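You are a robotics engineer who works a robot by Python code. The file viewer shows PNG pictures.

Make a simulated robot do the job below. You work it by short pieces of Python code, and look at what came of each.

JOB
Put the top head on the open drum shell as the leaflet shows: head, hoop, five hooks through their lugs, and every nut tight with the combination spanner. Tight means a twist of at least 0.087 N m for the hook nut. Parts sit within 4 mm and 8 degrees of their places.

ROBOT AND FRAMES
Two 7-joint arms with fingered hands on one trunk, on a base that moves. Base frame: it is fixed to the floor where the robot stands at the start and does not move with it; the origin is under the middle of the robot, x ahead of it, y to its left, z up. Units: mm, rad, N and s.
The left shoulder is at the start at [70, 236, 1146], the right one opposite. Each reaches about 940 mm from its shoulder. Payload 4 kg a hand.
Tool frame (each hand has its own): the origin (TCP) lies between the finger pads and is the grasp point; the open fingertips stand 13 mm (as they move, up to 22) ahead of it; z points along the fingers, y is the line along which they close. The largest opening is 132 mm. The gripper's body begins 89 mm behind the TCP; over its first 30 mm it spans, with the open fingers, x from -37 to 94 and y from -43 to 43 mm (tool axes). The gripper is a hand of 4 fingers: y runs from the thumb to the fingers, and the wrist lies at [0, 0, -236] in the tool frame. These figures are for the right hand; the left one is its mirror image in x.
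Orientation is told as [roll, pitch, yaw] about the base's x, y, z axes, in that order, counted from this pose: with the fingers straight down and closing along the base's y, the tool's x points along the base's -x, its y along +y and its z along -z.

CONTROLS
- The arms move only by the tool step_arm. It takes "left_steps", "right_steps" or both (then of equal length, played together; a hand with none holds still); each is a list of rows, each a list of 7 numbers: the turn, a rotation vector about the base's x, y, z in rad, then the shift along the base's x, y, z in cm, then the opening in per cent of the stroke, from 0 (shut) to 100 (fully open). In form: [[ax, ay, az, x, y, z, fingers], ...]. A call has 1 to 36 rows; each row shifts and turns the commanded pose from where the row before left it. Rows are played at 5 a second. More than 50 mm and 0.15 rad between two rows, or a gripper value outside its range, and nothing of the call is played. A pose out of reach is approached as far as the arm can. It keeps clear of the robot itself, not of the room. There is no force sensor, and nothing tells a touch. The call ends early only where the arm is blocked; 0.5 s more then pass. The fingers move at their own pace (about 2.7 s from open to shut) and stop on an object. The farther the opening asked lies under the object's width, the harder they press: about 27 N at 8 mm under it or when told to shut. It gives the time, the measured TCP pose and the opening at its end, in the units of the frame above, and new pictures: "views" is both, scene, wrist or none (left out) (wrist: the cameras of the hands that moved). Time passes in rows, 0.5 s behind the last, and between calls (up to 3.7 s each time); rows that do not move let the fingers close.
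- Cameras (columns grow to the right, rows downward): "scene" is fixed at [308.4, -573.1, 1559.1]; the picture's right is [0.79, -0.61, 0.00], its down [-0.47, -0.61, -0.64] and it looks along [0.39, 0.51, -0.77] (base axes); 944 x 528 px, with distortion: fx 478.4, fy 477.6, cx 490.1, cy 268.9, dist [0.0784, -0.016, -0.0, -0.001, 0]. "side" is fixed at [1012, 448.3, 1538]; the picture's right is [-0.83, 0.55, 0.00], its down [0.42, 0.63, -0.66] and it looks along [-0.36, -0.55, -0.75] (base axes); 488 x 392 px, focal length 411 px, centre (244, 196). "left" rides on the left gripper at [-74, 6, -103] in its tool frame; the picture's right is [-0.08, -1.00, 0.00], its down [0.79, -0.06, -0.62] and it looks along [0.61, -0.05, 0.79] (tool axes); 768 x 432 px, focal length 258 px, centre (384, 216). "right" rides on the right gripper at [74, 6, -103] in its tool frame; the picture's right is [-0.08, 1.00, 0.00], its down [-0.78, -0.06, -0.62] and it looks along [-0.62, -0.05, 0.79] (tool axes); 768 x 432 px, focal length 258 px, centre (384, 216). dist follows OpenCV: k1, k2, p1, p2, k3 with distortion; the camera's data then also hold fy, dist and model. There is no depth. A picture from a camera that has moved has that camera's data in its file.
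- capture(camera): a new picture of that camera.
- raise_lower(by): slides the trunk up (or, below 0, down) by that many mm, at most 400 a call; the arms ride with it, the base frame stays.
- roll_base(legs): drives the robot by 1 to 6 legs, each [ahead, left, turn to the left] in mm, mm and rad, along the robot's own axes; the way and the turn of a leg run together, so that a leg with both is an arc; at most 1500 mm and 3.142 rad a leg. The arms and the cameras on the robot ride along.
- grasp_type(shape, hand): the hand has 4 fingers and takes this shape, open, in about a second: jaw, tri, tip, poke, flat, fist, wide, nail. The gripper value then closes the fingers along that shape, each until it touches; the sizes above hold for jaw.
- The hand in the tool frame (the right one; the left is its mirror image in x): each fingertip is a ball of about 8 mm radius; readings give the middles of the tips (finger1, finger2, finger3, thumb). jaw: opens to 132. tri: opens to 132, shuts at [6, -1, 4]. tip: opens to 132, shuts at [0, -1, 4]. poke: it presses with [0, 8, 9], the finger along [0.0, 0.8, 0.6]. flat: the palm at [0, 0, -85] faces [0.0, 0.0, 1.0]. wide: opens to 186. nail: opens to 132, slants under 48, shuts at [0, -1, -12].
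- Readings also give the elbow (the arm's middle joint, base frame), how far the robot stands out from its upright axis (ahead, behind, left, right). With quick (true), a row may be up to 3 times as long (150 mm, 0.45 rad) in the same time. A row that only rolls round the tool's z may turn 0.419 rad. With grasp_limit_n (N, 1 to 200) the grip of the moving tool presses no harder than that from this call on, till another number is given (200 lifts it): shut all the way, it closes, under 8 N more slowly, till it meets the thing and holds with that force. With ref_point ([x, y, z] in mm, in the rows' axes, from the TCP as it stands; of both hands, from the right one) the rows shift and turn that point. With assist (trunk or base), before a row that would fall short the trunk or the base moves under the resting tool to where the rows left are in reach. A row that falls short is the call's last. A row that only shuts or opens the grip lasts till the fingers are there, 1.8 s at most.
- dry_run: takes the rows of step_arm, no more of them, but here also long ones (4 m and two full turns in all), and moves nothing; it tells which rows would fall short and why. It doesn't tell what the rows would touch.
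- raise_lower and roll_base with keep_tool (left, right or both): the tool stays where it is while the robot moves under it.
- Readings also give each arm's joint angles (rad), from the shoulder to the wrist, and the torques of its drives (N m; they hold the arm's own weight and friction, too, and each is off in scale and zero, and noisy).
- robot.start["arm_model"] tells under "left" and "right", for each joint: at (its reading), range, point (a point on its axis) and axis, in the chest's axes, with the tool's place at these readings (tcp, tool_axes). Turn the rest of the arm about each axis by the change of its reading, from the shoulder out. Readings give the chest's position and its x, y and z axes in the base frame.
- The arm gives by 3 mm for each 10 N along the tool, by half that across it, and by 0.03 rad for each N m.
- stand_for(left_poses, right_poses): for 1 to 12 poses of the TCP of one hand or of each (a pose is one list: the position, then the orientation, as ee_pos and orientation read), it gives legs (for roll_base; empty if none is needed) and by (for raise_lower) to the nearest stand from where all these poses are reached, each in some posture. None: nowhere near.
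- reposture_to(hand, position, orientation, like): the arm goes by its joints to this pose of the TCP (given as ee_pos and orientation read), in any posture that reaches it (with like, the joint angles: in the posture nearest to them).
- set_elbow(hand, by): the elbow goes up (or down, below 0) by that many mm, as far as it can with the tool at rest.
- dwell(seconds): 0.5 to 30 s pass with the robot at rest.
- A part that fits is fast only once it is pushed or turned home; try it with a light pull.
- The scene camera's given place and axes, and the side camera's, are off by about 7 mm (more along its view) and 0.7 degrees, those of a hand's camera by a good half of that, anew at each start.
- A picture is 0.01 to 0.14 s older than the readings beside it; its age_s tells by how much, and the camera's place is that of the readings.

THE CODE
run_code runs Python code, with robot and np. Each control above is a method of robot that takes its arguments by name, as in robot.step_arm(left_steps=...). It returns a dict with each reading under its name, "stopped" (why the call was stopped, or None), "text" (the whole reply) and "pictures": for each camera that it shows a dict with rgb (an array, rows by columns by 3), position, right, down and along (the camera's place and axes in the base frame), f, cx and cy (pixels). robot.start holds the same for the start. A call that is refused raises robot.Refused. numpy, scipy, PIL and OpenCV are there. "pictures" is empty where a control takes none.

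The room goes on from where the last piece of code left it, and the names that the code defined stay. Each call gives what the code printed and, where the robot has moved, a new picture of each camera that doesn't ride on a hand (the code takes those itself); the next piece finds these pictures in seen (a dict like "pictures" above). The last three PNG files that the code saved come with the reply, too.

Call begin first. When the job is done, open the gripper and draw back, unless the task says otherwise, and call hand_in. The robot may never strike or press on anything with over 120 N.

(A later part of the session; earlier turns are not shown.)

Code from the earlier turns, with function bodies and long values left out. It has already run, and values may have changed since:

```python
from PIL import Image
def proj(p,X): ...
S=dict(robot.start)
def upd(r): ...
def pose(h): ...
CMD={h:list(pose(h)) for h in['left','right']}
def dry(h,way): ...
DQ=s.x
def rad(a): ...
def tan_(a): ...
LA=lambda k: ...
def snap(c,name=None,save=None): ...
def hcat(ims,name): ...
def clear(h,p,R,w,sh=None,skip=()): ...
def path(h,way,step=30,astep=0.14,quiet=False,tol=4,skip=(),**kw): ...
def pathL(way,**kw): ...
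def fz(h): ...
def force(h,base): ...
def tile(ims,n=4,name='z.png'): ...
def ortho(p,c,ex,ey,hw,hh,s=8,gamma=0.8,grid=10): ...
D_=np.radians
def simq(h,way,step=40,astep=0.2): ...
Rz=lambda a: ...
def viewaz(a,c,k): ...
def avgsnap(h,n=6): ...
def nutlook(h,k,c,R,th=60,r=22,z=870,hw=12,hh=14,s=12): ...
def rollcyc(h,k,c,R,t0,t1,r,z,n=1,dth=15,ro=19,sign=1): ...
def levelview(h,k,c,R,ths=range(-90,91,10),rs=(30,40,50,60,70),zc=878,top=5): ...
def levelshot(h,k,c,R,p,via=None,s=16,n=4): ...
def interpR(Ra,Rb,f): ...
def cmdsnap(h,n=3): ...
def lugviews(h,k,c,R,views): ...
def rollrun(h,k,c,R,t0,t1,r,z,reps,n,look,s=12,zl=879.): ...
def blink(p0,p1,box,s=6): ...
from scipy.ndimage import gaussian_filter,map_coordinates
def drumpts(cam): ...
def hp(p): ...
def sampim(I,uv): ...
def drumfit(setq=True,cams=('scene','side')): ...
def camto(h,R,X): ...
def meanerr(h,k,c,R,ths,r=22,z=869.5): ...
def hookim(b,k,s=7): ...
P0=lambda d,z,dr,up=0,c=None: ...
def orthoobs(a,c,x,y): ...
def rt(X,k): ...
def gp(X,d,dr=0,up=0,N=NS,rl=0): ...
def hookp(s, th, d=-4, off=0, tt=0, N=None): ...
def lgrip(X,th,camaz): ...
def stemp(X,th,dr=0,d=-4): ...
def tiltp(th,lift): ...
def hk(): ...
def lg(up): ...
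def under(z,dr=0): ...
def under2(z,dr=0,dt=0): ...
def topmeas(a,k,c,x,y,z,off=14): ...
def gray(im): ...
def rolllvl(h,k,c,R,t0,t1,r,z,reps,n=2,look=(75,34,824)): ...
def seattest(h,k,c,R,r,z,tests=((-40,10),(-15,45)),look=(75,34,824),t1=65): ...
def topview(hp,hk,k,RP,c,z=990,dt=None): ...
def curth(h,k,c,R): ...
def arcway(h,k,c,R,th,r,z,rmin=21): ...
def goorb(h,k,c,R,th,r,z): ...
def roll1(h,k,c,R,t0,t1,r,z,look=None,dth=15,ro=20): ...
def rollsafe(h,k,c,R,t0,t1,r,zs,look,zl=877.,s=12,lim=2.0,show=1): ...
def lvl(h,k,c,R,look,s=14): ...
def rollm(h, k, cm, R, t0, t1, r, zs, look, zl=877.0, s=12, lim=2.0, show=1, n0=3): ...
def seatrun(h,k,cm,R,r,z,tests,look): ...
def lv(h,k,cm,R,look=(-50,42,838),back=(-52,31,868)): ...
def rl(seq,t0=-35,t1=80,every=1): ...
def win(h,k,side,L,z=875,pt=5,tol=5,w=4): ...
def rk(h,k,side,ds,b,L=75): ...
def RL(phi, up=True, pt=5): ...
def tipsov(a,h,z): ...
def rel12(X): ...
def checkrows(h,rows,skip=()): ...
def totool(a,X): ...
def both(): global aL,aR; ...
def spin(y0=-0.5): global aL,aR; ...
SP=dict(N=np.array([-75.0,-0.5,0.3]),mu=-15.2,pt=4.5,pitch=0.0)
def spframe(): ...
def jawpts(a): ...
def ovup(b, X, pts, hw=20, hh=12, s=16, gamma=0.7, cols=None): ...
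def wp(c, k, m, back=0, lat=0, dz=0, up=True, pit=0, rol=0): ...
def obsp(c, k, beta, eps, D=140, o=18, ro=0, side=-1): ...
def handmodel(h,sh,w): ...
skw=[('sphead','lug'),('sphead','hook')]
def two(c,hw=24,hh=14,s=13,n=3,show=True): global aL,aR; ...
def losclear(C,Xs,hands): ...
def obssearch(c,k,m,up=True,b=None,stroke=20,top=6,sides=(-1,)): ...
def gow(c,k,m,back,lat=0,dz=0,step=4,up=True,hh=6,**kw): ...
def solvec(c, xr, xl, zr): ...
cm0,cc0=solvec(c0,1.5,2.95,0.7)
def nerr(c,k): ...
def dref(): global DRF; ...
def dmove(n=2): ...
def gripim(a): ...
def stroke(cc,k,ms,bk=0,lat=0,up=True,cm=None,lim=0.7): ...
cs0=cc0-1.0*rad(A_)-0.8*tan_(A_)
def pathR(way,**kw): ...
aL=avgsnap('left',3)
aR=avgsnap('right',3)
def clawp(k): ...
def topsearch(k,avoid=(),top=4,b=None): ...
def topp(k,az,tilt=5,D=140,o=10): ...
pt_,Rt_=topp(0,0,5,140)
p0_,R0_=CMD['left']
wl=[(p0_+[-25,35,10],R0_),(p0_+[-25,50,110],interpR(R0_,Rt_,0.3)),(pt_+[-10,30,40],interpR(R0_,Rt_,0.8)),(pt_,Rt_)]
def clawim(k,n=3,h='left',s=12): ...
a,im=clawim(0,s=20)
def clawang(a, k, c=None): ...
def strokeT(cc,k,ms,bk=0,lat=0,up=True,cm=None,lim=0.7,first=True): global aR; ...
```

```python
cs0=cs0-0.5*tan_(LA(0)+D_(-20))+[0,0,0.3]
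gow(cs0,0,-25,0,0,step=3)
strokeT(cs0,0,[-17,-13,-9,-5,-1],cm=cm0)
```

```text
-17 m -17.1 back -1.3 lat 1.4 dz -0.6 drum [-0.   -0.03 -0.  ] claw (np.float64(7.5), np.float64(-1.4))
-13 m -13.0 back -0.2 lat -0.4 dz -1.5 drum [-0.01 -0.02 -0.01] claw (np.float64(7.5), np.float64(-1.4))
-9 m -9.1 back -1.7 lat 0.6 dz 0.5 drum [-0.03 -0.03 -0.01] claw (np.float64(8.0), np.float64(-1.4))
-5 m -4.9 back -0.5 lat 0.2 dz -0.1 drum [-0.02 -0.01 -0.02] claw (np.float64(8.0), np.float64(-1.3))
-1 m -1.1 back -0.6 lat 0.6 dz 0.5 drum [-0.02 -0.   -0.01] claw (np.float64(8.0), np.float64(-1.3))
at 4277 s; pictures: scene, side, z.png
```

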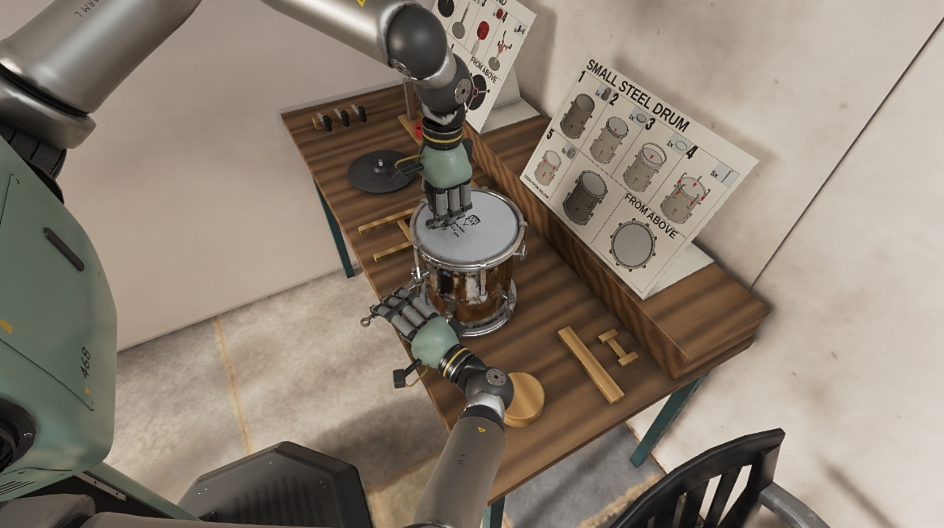

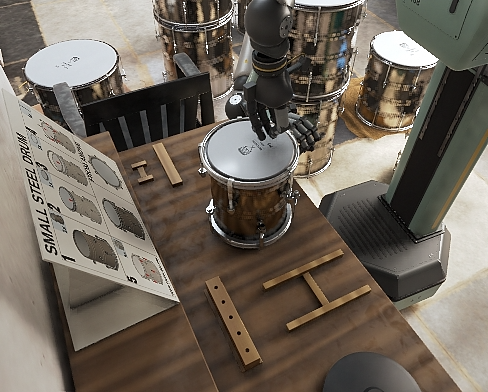

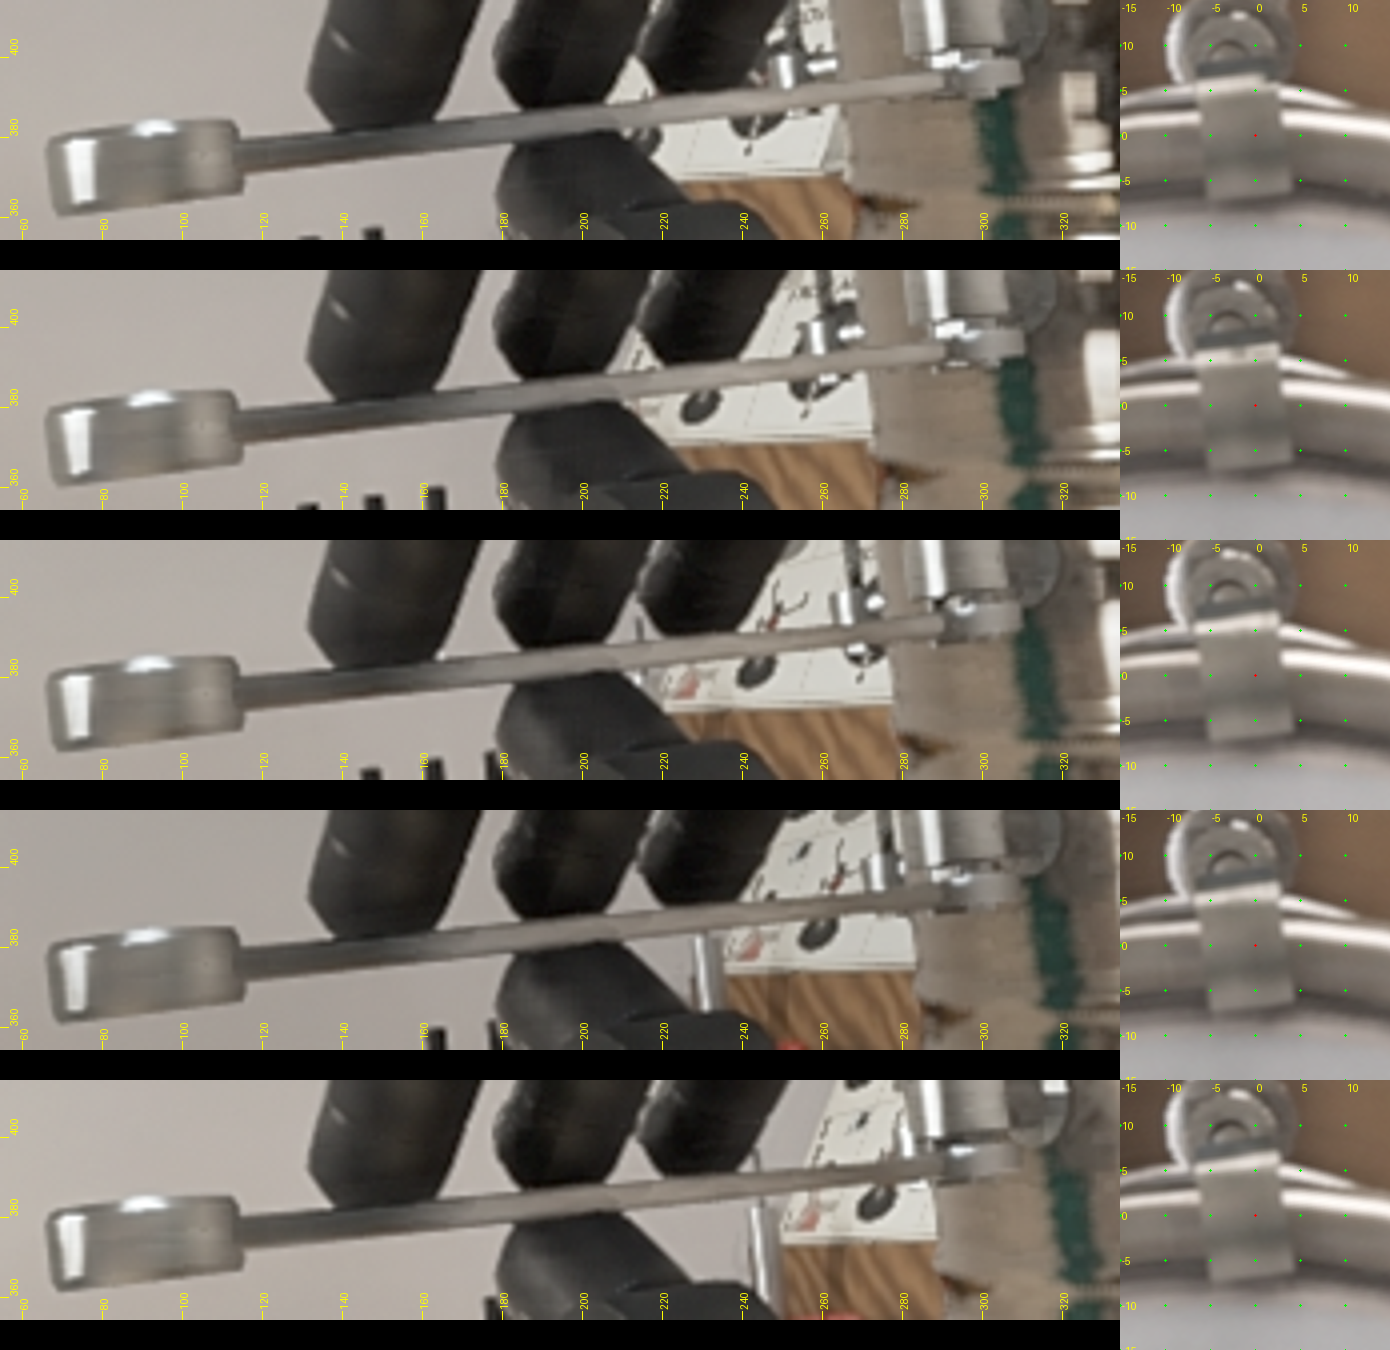

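```python
print([clear('right',*wp(cs0,0,m),4,skip=skw) for m in(10,15,20,25,30)])
strokeT(cs0,0,[4,9,14,19,23],cm=cm0)
```

```text
[(9.9, 'sphandle', 'lug0'), (9.9, 'sphandle', 'lug0'), (7.0, 'box', 'lug1'), (1.6, 'box', 'hook1'), (-0.4, 'box', 'hook1')]
4 m 3.9 back -1.1 lat 1.0 dz -0.6 drum [-0.02  0.   -0.01] claw (np.float64(8.0), np.float64(-1.3))
9 m 9.0 back -2.1 lat -0.4 dz -0.4 drum [-0.02 -0.   -0.02] claw (np.float64(7.5), np.float64(-1.2))
14 m 13.9 back -1.7 lat 0.2 dz 0.6 drum [-0.02  0.01 -0.02] claw (np.float64(10.0), np.float64(-1.1))
19 m 18.9 back -1.4 lat -0.5 dz -0.7 drum [-0.02  0.03 -0.02] claw (np.float64(11.5), np.float64(-1.3))
23 m 23.0 back -1.4 lat 0.6 dz -1.0 drum [-0.03  0.03 -0.03] claw (np.float64(10.0), np.float64(-1.0))
at 4282 s; pictures: scene, side, z.png
```

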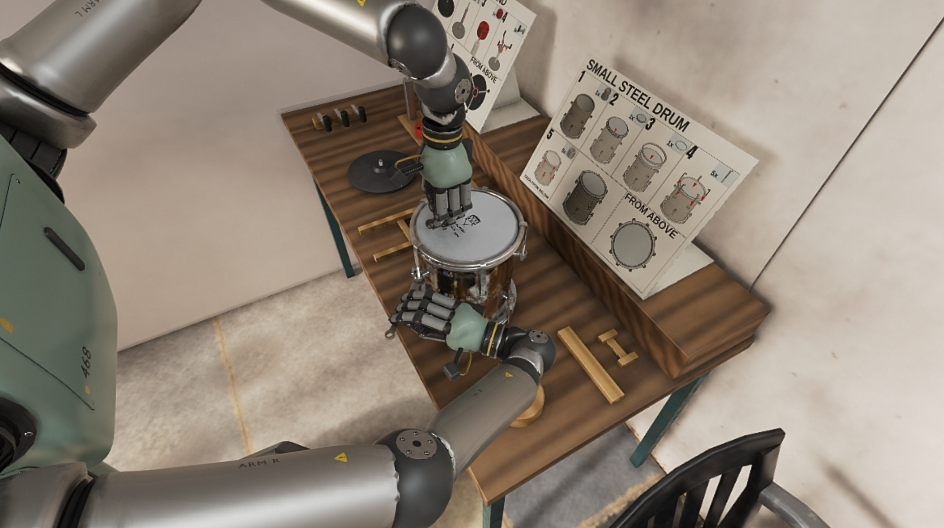

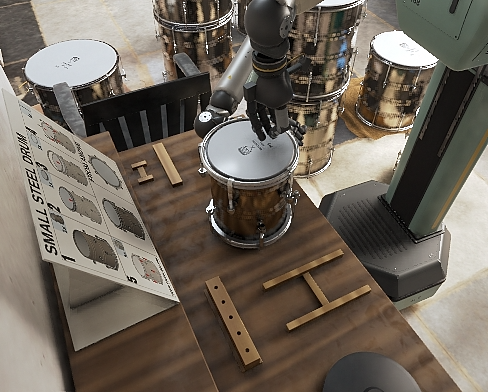

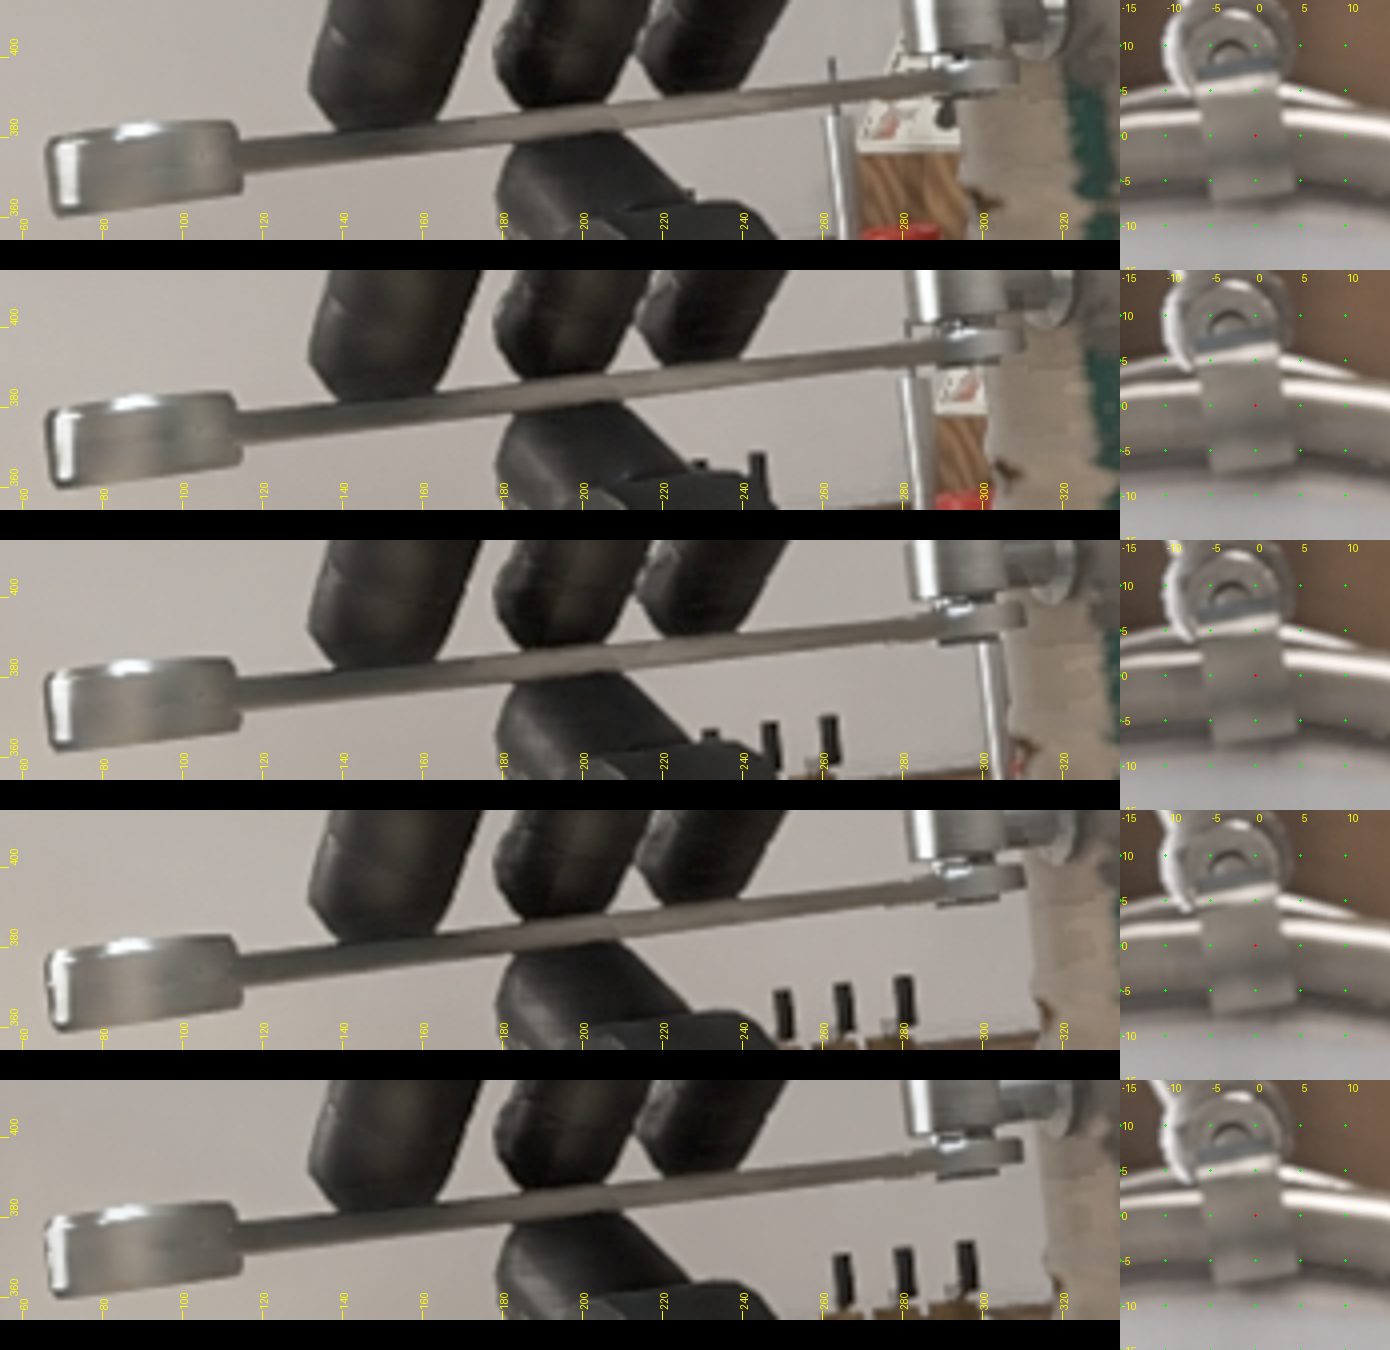

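```python
def offnut(cc,k,m,up=True,lat=0,bk=17):
    pathR([wp(cc,k,m,b,lat,up=up) for b in(0,4,8,12,bk)],step=4,astep=0.06,quiet=True,skip=skw,tol=2,hh=6)
def swing(cc,k,m0,m1,up=True,bk=17):
    n=int(np.ceil(abs(m1-m0)/7));pathR([wp(cc,k,m,bk,0,up=up) for m in np.linspace(m0,m1,n+1)[1:]],step=30,astep=0.14,quiet=True,skip=skw,tol=2,hh=6)
offnut(cs0,0,21.3);print(dmove());aR=avgsnap('right',3);i1=ovup(aR,cm0,jawpts(aR),22,11,14);v1=viewaz(aR,cm0,0);a,ci=clawim(0,2,s=10);print(clawang(a,0))
swing(cs0,0,21.3,-38.5);gow(cs0,0,-38.5,14);aR=avgsnap('right',3);i2=ovup(aR,cm0,jawpts(aR),22,11,14);print(v1,viewaz(aR,cm0,0),nerr(cm0,0))
tile([i1,i2,ci],2)
```

```text
[-0.04  0.02 -0.01]
(np.float64(10.5), np.float64(-1.1))
67.86674175618549 8.65334535316066 m -38.4 back 13.4 lat 0.4 dz 0.1
at 4287 s; pictures: scene, side, z.png
```

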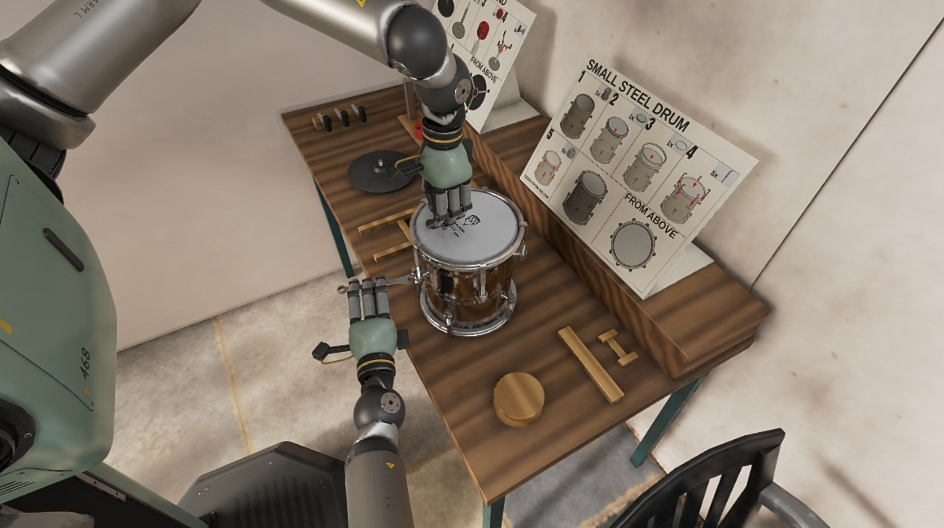

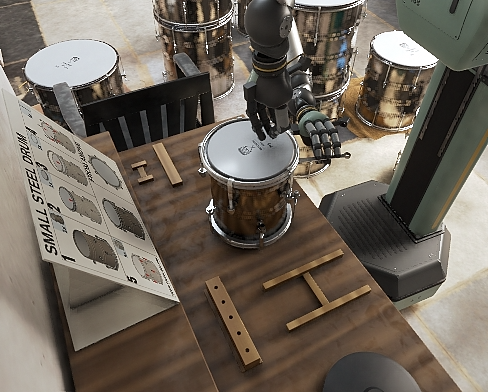

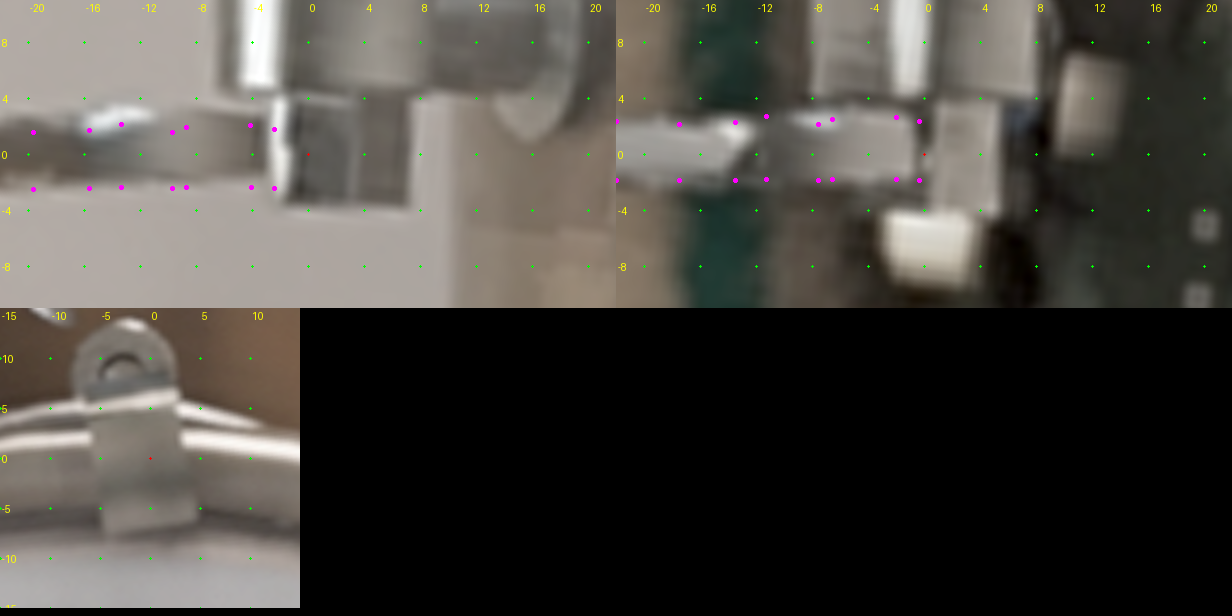

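```python
SP['N']=np.array([-76.2,1.3,-0.3])
cm0=cm0-2.2*rad(LA(0))-0.4*tan_(LA(0))
A_=LA(0)+D_(-40);cs0=cs0-0.8*rad(A_)-1.9*tan_(A_)+0.0-[0,0,0.3]
def enter(cc,k,m,cm,bks=(12,8,5,2,0),up=True,lat=0):
    global aR
    ims=[]
    for b in bks:
        gow(cc,k,m,b,lat,step=1.5,up=up);aR=avgsnap('right',2);d=dmove(1);print(b,nerr(cm,k),'drum',d);ims.append(ovup(aR,cm,jawpts(aR),16,9,14))
        if np.hypot(*d[:2])>1.2:print('drum pushed');break
    tile(ims,3)
dref();enter(cs0,0,-40.5,cm0)
```

```text
12 m -40.2 back 13.6 lat -1.1 dz -0.2 drum [ 0.01  0.01 -0.01]
8 m -40.4 back 8.8 lat -0.3 dz -1.3 drum [-0.03  0.02 -0.  ]
5 m -40.5 back 6.2 lat -1.5 dz -1.8 drum [-0.03  0.   -0.  ]
2 m -40.5 back 3.6 lat 0.1 dz -1.3 drum [-0.03  0.01 -0.  ]
0 m -40.4 back 1.7 lat -0.4 dz -0.6 drum [-0.03  0.02 -0.  ]
at 4291 s; pictures: scene, side, z.png
```

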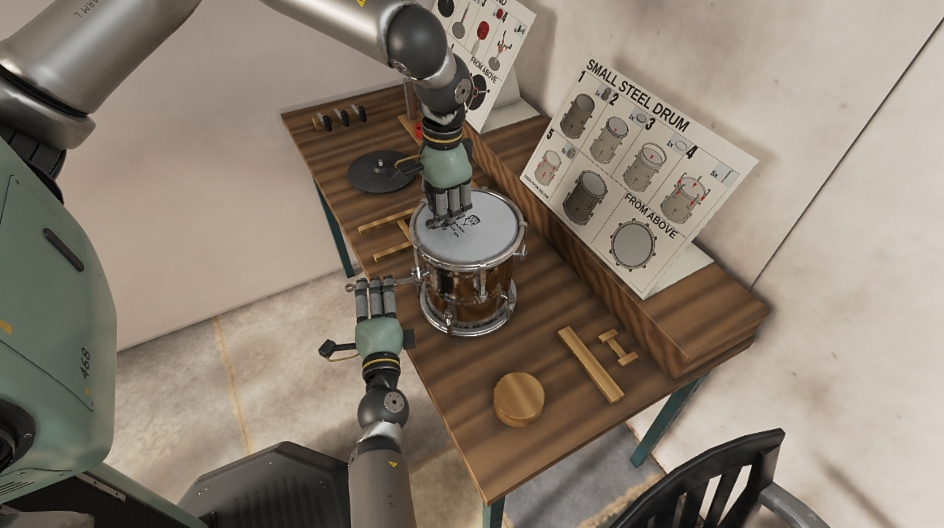

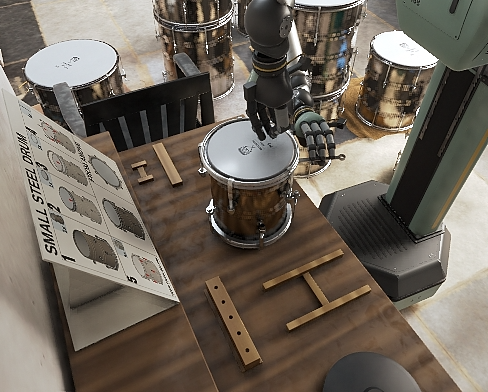

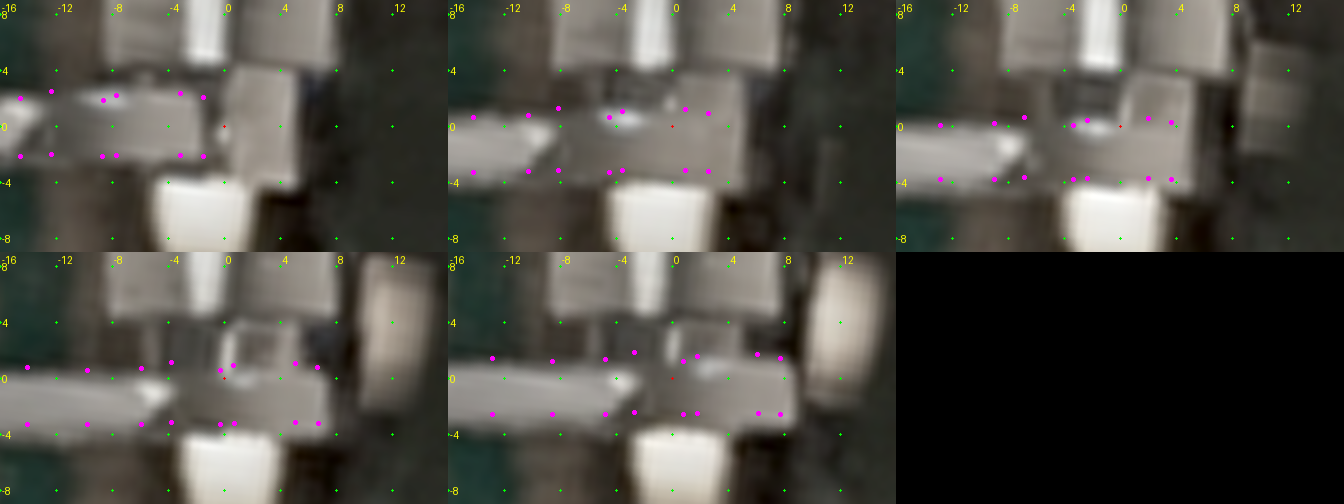

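```python
cs0=cs0-0.8*rad(LA(0)+D_(-40))+[0,0,0.9]
def strokeT(cc,k,ms,bk=0,lat=0,up=True,cm=None,lim=0.6,every=1,claw=True):
    global aR
    ims=[]
    for i,m in enumerate(ms):
        gow(cc,k,m,bk,lat,step=3,up=up);aR=avgsnap('right',2);d=dmove(1)
        if claw:a,ci=clawim(k,2,s=8)
        print(round(m,1),nerr(cm,k),'drum',d,'claw',[float(x) for x in clawang(a,k)] if claw else '')
        stop=abs(d[2])>lim or np.hypot(*d[:2])>2
        if (i+1)%every==0 or stop or i==len(ms)-1:
            im=Image.new('RGB',(1120+240,240));im.paste(gripim(aR),(0,0))
            if claw:im.paste(ci,(1120,0))
            ims.append(im)
        if stop:print('drum moves');break
    tile(ims,1);return m
strokeT(cs0,0,list(np.arange(-36,20,5.)),cm=cm0,every=3)
```

```text
-36.0 m -36.2 back 0.4 lat -0.5 dz 0.9 drum [-0.04  0.   -0.01] claw [9.5, -0.9]
-31.0 m -31.1 back 0.4 lat -0.8 dz -0.2 drum [-0.03 -0.   -0.01] claw [10.0, -0.9]
-26.0 m -25.8 back 0.4 lat 0.3 dz -0.5 drum [-0.03  0.   -0.01] claw [10.5, -1.0]
-21.0 m -21.0 back 0.4 lat -0.1 dz 0.2 drum [-0.04  0.   -0.01] claw [9.5, -0.9]
-16.0 m -16.0 back 0.0 lat -0.1 dz 0.1 drum [-0.04 -0.02 -0.  ] claw [10.5, -0.9]
-11.0 m -10.9 back 0.6 lat -1.2 dz 1.4 drum [-0.04 -0.01 -0.01] claw [10.0, -0.9]
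-6.0 m -5.8 back 0.1 lat -0.3 dz -0.1 drum [-0.03 -0.01 -0.01] claw [10.5, -0.9]
-1.0 m -0.9 back -0.9 lat -0.3 dz 0.6 drum [-0.03  0.   -0.01] claw [11.0, -0.9]
4.0 m 4.1 back -0.2 lat -0.3 dz 0.6 drum [-0.05  0.02 -0.02] claw [10.5, -0.9]
9.0 m 9.2 back -0.9 lat -2.0 dz 0.5 drum [-0.03  0.02 -0.01] claw [10.5, -0.9]
14.0 m 14.1 back 0.3 lat -0.4 dz 0.2 drum [-0.04  0.03 -0.02] claw [12.0, -0.9]
19.0 m 19.1 back -1.2 lat -1.6 dz 0.6 drum [-0.05  0.03 -0.02] claw [11.5, -0.9]
at 4302 s; pictures: scene, side, z.png
```

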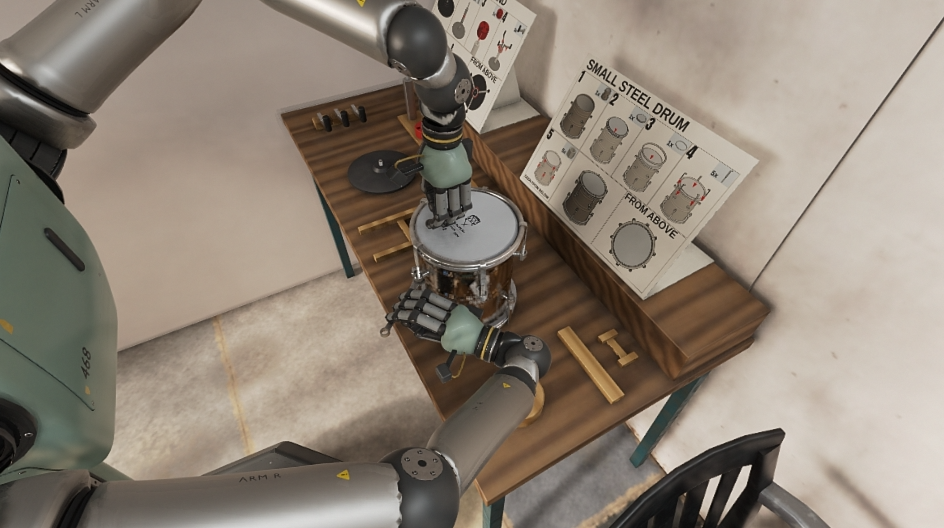

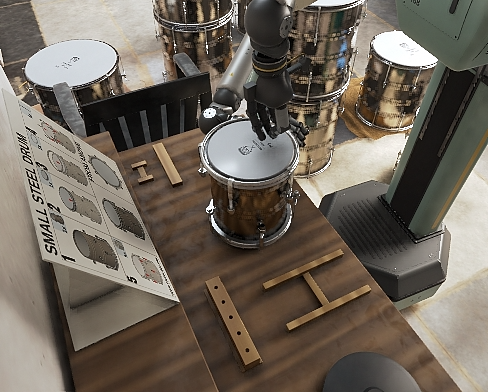

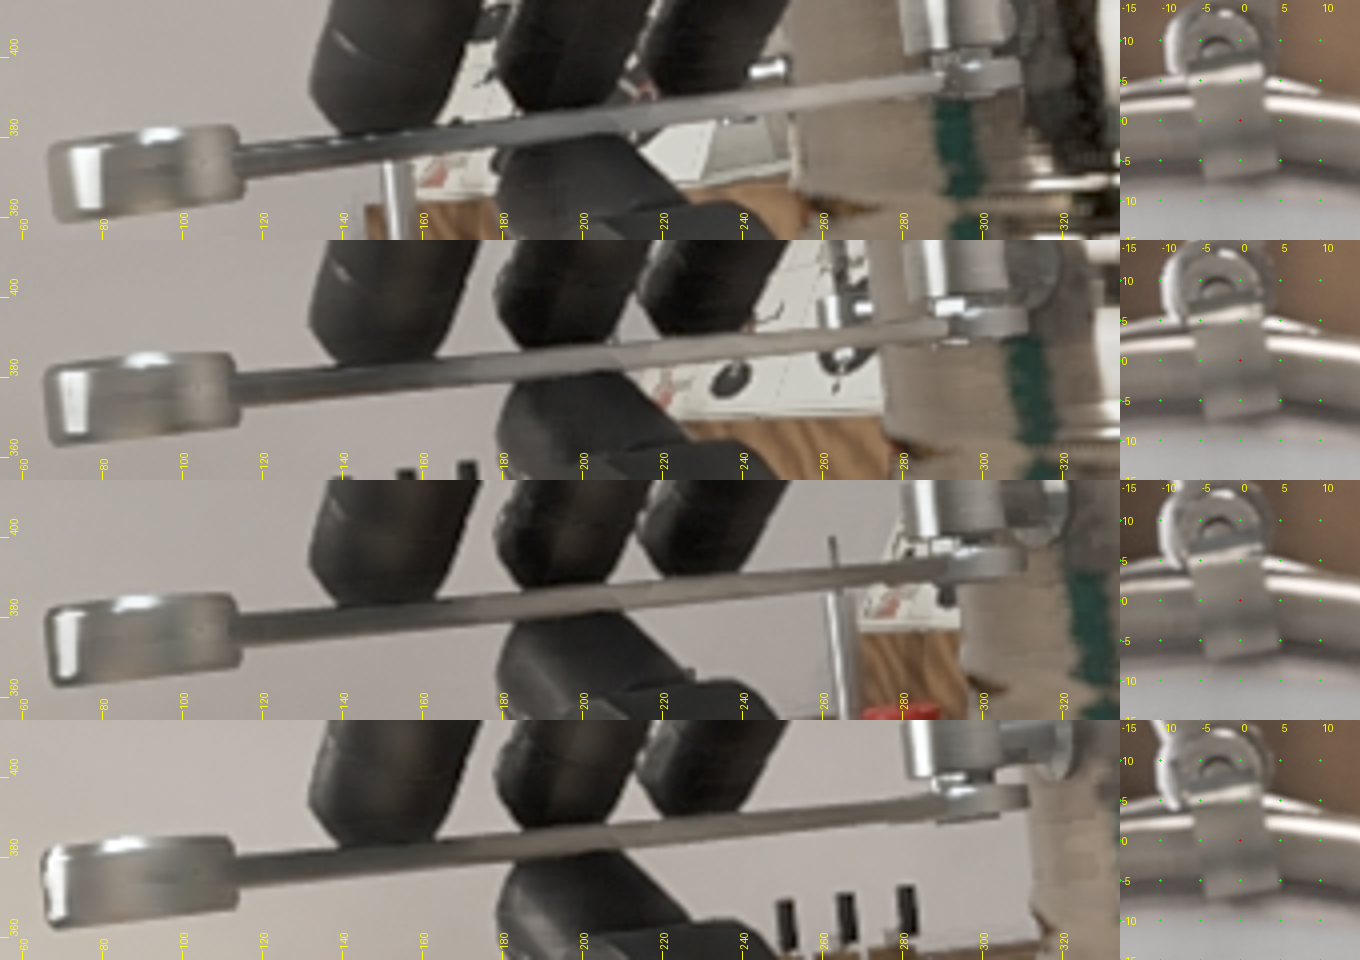

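```python
def reswing(cc,k,m,cm,up=True,back=60):
    global aR
    offnut(cc,k,m,up=up);aR=avgsnap('right',3);i1=ovup(aR,cm,jawpts(aR),20,10,14);v1=viewaz(aR,cm,k)
    swing(cc,k,m,m-back,up=up);gow(cc,k,m-back,14,up=up);aR=avgsnap('right',3);i2=ovup(aR,cm,jawpts(aR),20,10,14);print('views',round(v1,1),round(viewaz(aR,cm,k),1),nerr(cm,k),'drum',dmove(1))
    im=Image.new('RGB',(1120,520));im.paste(i1,(0,0));im.paste(i2,(560,0));im.paste(gripim(aR),(0,280));im.save('z.png')
reswing(cs0,0,17.3,cm0)
```

```text
views 63.8 4.2 m -42.6 back 14.1 lat -0.5 dz 1.3 drum [-0.04  0.01 -0.01]
at 4306 s; pictures: scene, side, z.png
```

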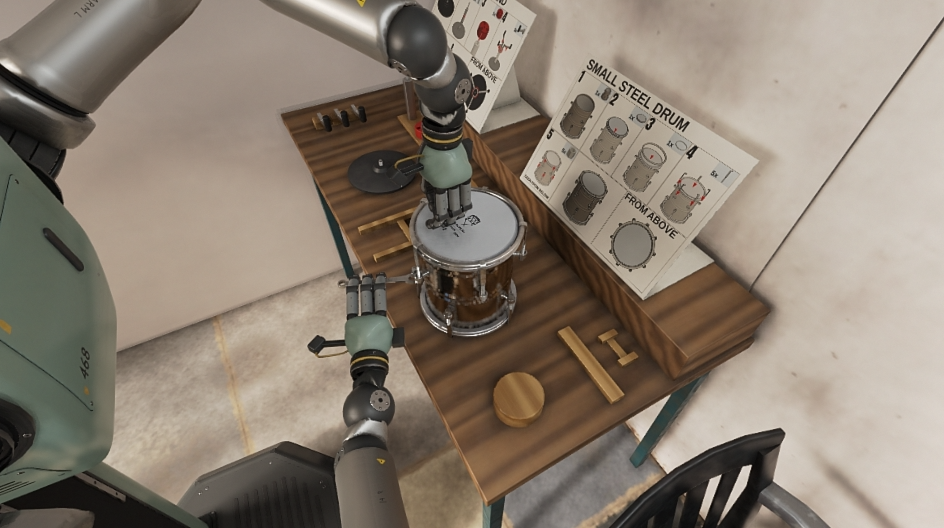

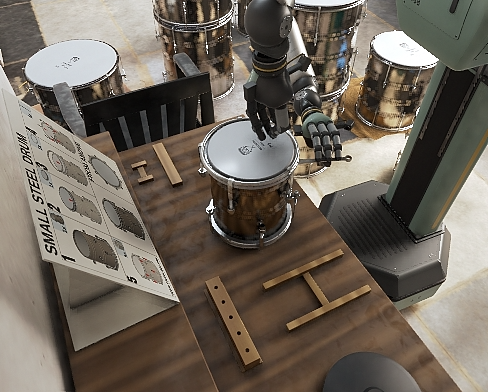

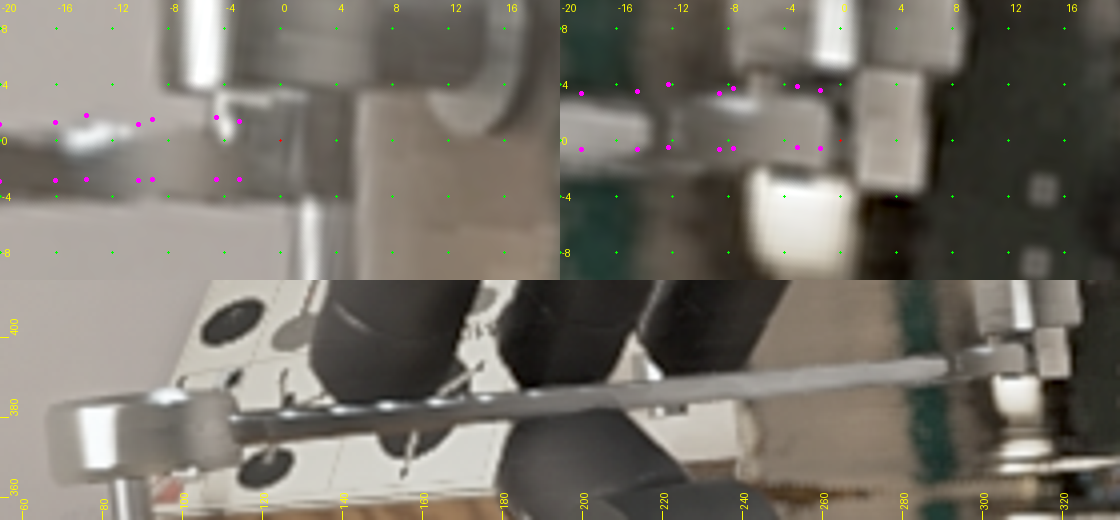

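```python
SP.update(N=np.array([-76.2,0.3,-1.6]),mu=-16.6,pitch=0.2)
def cycle(cc,k,m0,m1,cm,up=True,dm=5.,claw=True,lim=0.6,back=60,bks=(9,5,2,0)):
    global aR
    ims=[];dref()
    for b in bks:
        gow(cc,k,m0,b,0,step=1.5,up=up);aR=avgsnap('right',2);d=dmove(1);ims.append(ovup(aR,cm,jawpts(aR),14,8,12))
        if np.hypot(*d[:2])>1.0:print('drum pushed at',b,d);tile(ims,4,) ;return None
    print('in:',nerr(cm,k),d)
    top=Image.new('RGB',(1360,192));[top.paste(im,(336*i,0)) for i,im in enumerate(ims[-4:])];rows=[top];stop=False
    ms=list(np.arange(m0+dm,m1-1,dm))+[m1];log=[]
    for i,m in enumerate(ms):
        gow(cc,k,m,0,0,step=3,up=up);d=dmove(1);stop=abs(d[2])>lim or np.hypot(*d[:2])>2;log.append((round(m),d.tolist()))
        if stop or i in(len(ms)//2,len(ms)-1):
            aR=avgsnap('right',2);im=Image.new('RGB',(1360,240));im.paste(gripim(aR),(0,0))
            if claw:a,ci=clawim(k,2,s=8);im.paste(ci,(1120,0))
            print(round(m,1),nerr(cm,k),'drum',d,'claw',[float(x) for x in clawang(a,k)] if claw else '');rows.append(im)
        if stop:print('DRUM MOVES',log[-4:]);break
    H=sum(r.height for r in rows);im=Image.new('RGB',(1360,H));y=0
    for r in rows:im.paste(r,(0,y));y+=r.height
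    im.save('y.png')
    if not stop:reswing(cc,k,m-1.7,cm,up,back)
    return m,stop
cs0=cs0+0.3*tan_(LA(0))
print(cycle(cs0,0,-44.5,19,cm0))
```

```text
drum pushed at 2 [ 1.86 -1.66  1.05]
None
at 4309 s; pictures: scene, side, z.png
```

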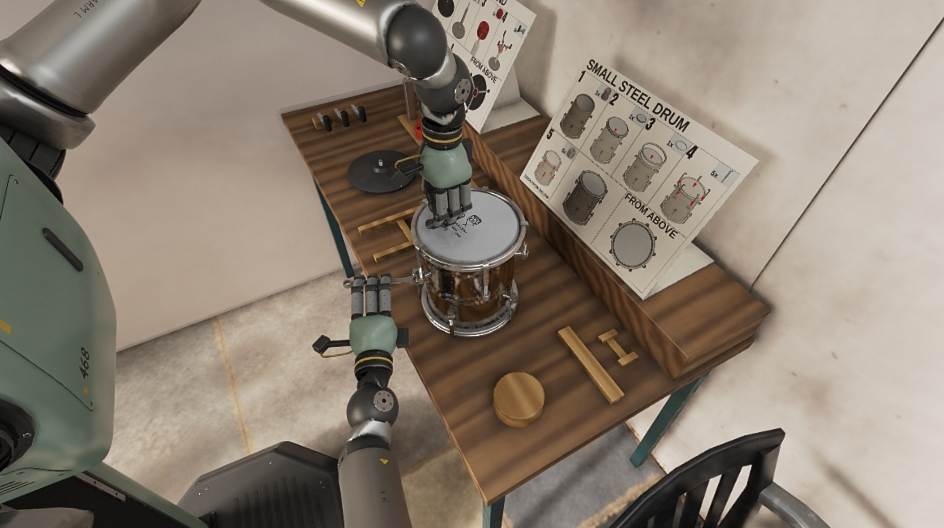

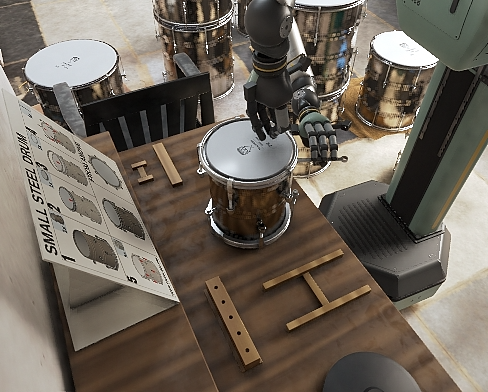

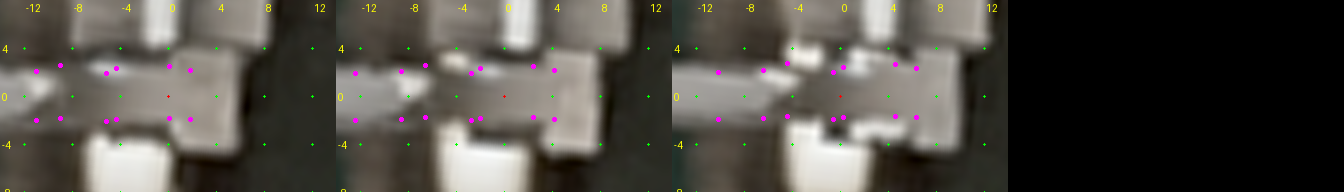

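```python
def applyd(cs,k):
    # take the measured drum motion into DQ and into the given points
    x=DRF['x'];c=DRF['c'];out=[(p-c)@Rz(x[2]/100).T+c+[x[0],x[1],0] for p in cs];DQ[:2]+=x[:2];DQ[4]+=x[2]/100;dref();return out
gow(cs0,0,-44.5,9,0,step=2);print(dmove(2));cs0,cm0=applyd([cs0,cm0],0)
gow(cs0,0,-44.5,15,0,step=2);upd(robot.dwell(seconds=0.5))
def topal(c,k,m,s=14,n=4):
    global aL,aR
    aL=avgsnap('left',n);aR=avgsnap('right',3);A=LA(k)+D_(m)
    im=ortho(aL,c+[0,0,2]+8*rad(A),tan_(A),-rad(A),18,22,s=s,grid=4,gamma=0.7);i2=ortho(aL,np.r_[c[:2],890.3],tan_(A),-rad(A),14,14,s=s,grid=4,gamma=0.7)
    hcat([im,i2,ovup(aR,c,jawpts(aR),16,10,s)],'z.png');print(nerr(c,k),'view',round(viewaz(aR,c,k),1),'topcam',rt(aL['position'],k))
topal(cm0,0,-44.5)
```

```text
[ 1.86 -1.65  1.02]
m -44.7 back 15.0 lat 0.4 dz -0.4 view 2.7 topcam [   0.9    1.  1102.1]
at 4311 s; pictures: scene, side, z.png
```

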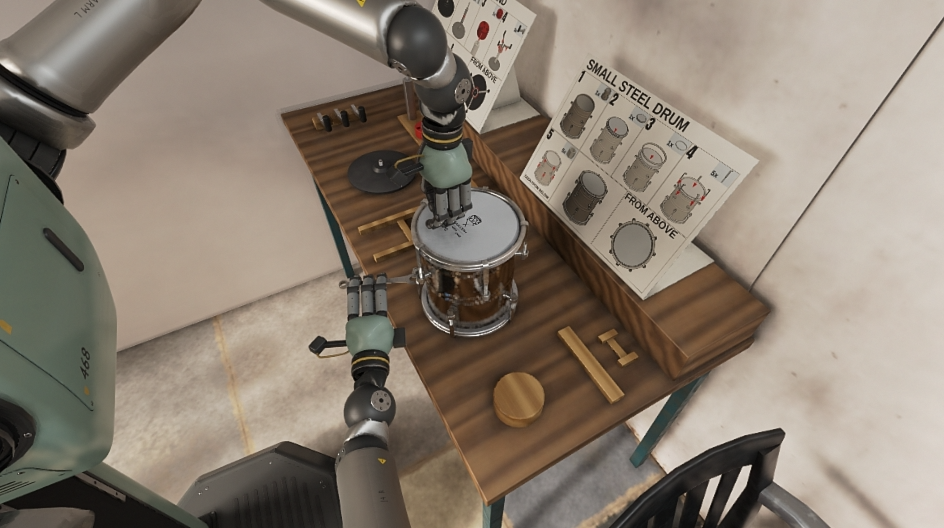

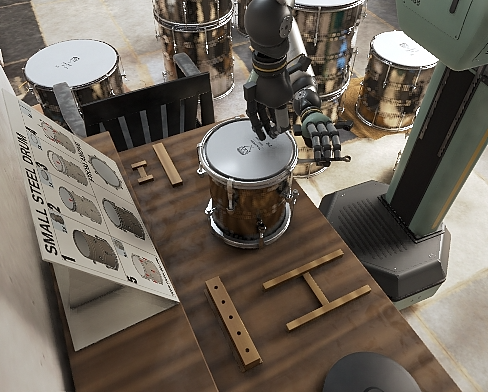

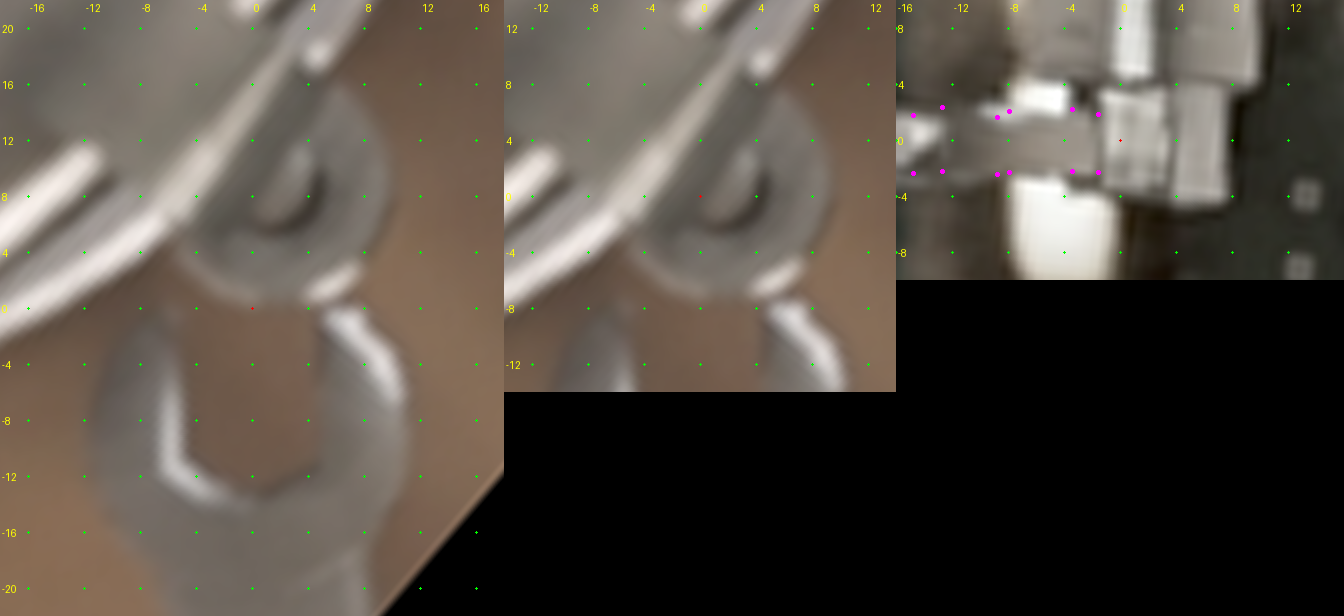

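```python
A_=LA(0)+D_(-44.5);dv=1.5*tan_(A_)-0.9*rad(A_);cs0=cs0+dv;cm0=cm0+dv
print(cycle(cs0,0,-44.5,19,cm0,bks=(9,6,3,0)))
```

```text
drum pushed at 3 [ 1.58 -1.41  1.09]
None
at 4314 s; pictures: scene, side, z.png
```

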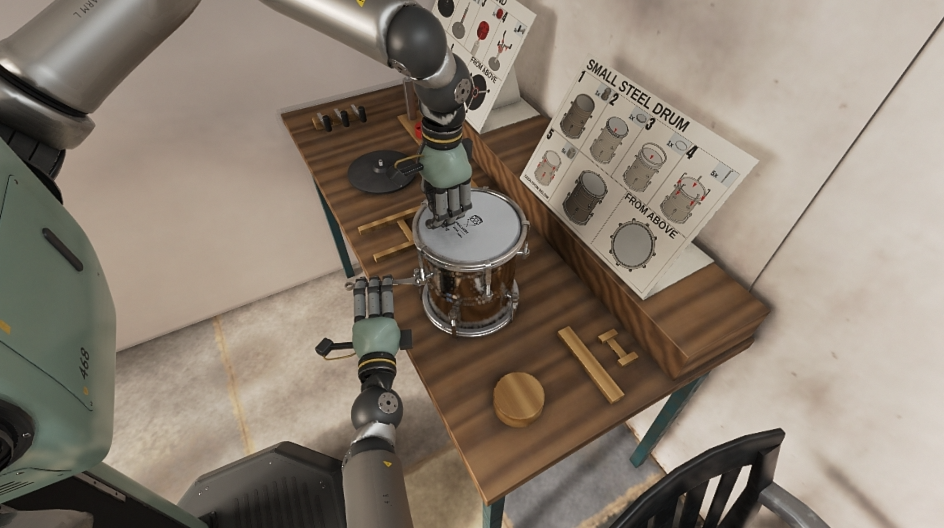

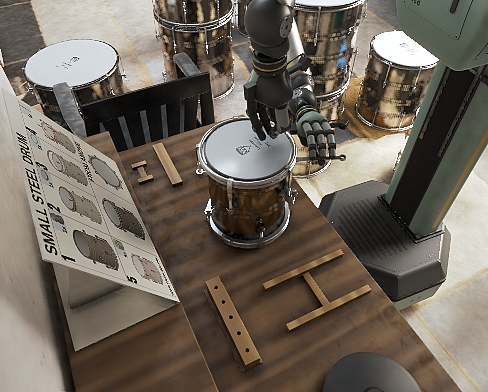

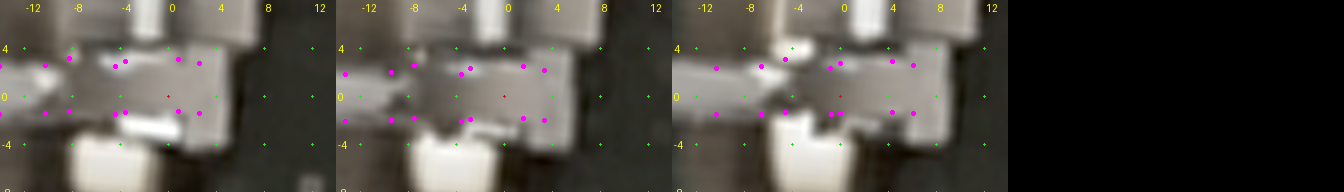

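```python
gow(cs0,0,-44.5,9,0,step=2);print(dmove(2));cs0,cm0=applyd([cs0,cm0],0)
gow(cs0,0,-44.5,15,0,step=2)
def tipz(h):
    a=snap(h);return np.array([a['tp']+a['tR']@np.array(x) for x in S[h+'_fingertips']])
print(np.round(tipz('left')-np.r_[DQ[:2],0],1),S['left_fingertips'])
skH=[('tip','shell'),('dist','shell')]
def holdprobe(k,az,z0=972,Fm=7.5,tilt=5):
    p,R=topp(k,az,tilt,140);zl=min((p+R@np.array(x))[2] for x in S['left_fingertips'])-8
    path('left',[(p+[0,0,z0-zl],R)],step=10,quiet=True,skip=skH,tol=2);base=fz('left')[1]
    for z in np.arange(z0-6,940,-2.):
        path('left',[(p+[0,0,z-zl],R)],step=4,quiet=True,skip=skH,tol=0);F=force('left',base);e=pose('left')[0]-CMD['left'][0];print(z,F,np.round(e,1))
        if F[2]>Fm:break
    return dict(p=p+[0,0,z-zl],R=R,z=z)
HD=holdprobe(0,0);print(dmove(2))
```

```text
[ 1.52 -1.4   1.07]
[[-72.6  10.8 994.7]
 [-49.6   4.3 988.5]
 [-27.    9.9 988.9]
 [-49.2  17.4 991. ]] [[-23.0, -0.2, 2.0], [0.4, 6.3, 6.1], [22.9, 0.7, 3.7], [0.6, -6.8, 3.5]]
966.0 [-0.6  0.9  0.4] [0.8 0.5 0.9]
964.0 [-0.7  1.9  2.7] [ 1.  -0.2 -1.3]
962.0 [0.5 0.6 3.8] [ 0.9 -0.2  0.5]
960.0 [0.1 1.6 6.4] [ 1.  -0.5  2.3]
958.0 [-1.5  2.7 11.7] [ 0.2 -0.8  5.8]
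[0. 0. 0.]
at 4320 s; pictures: scene, side
```

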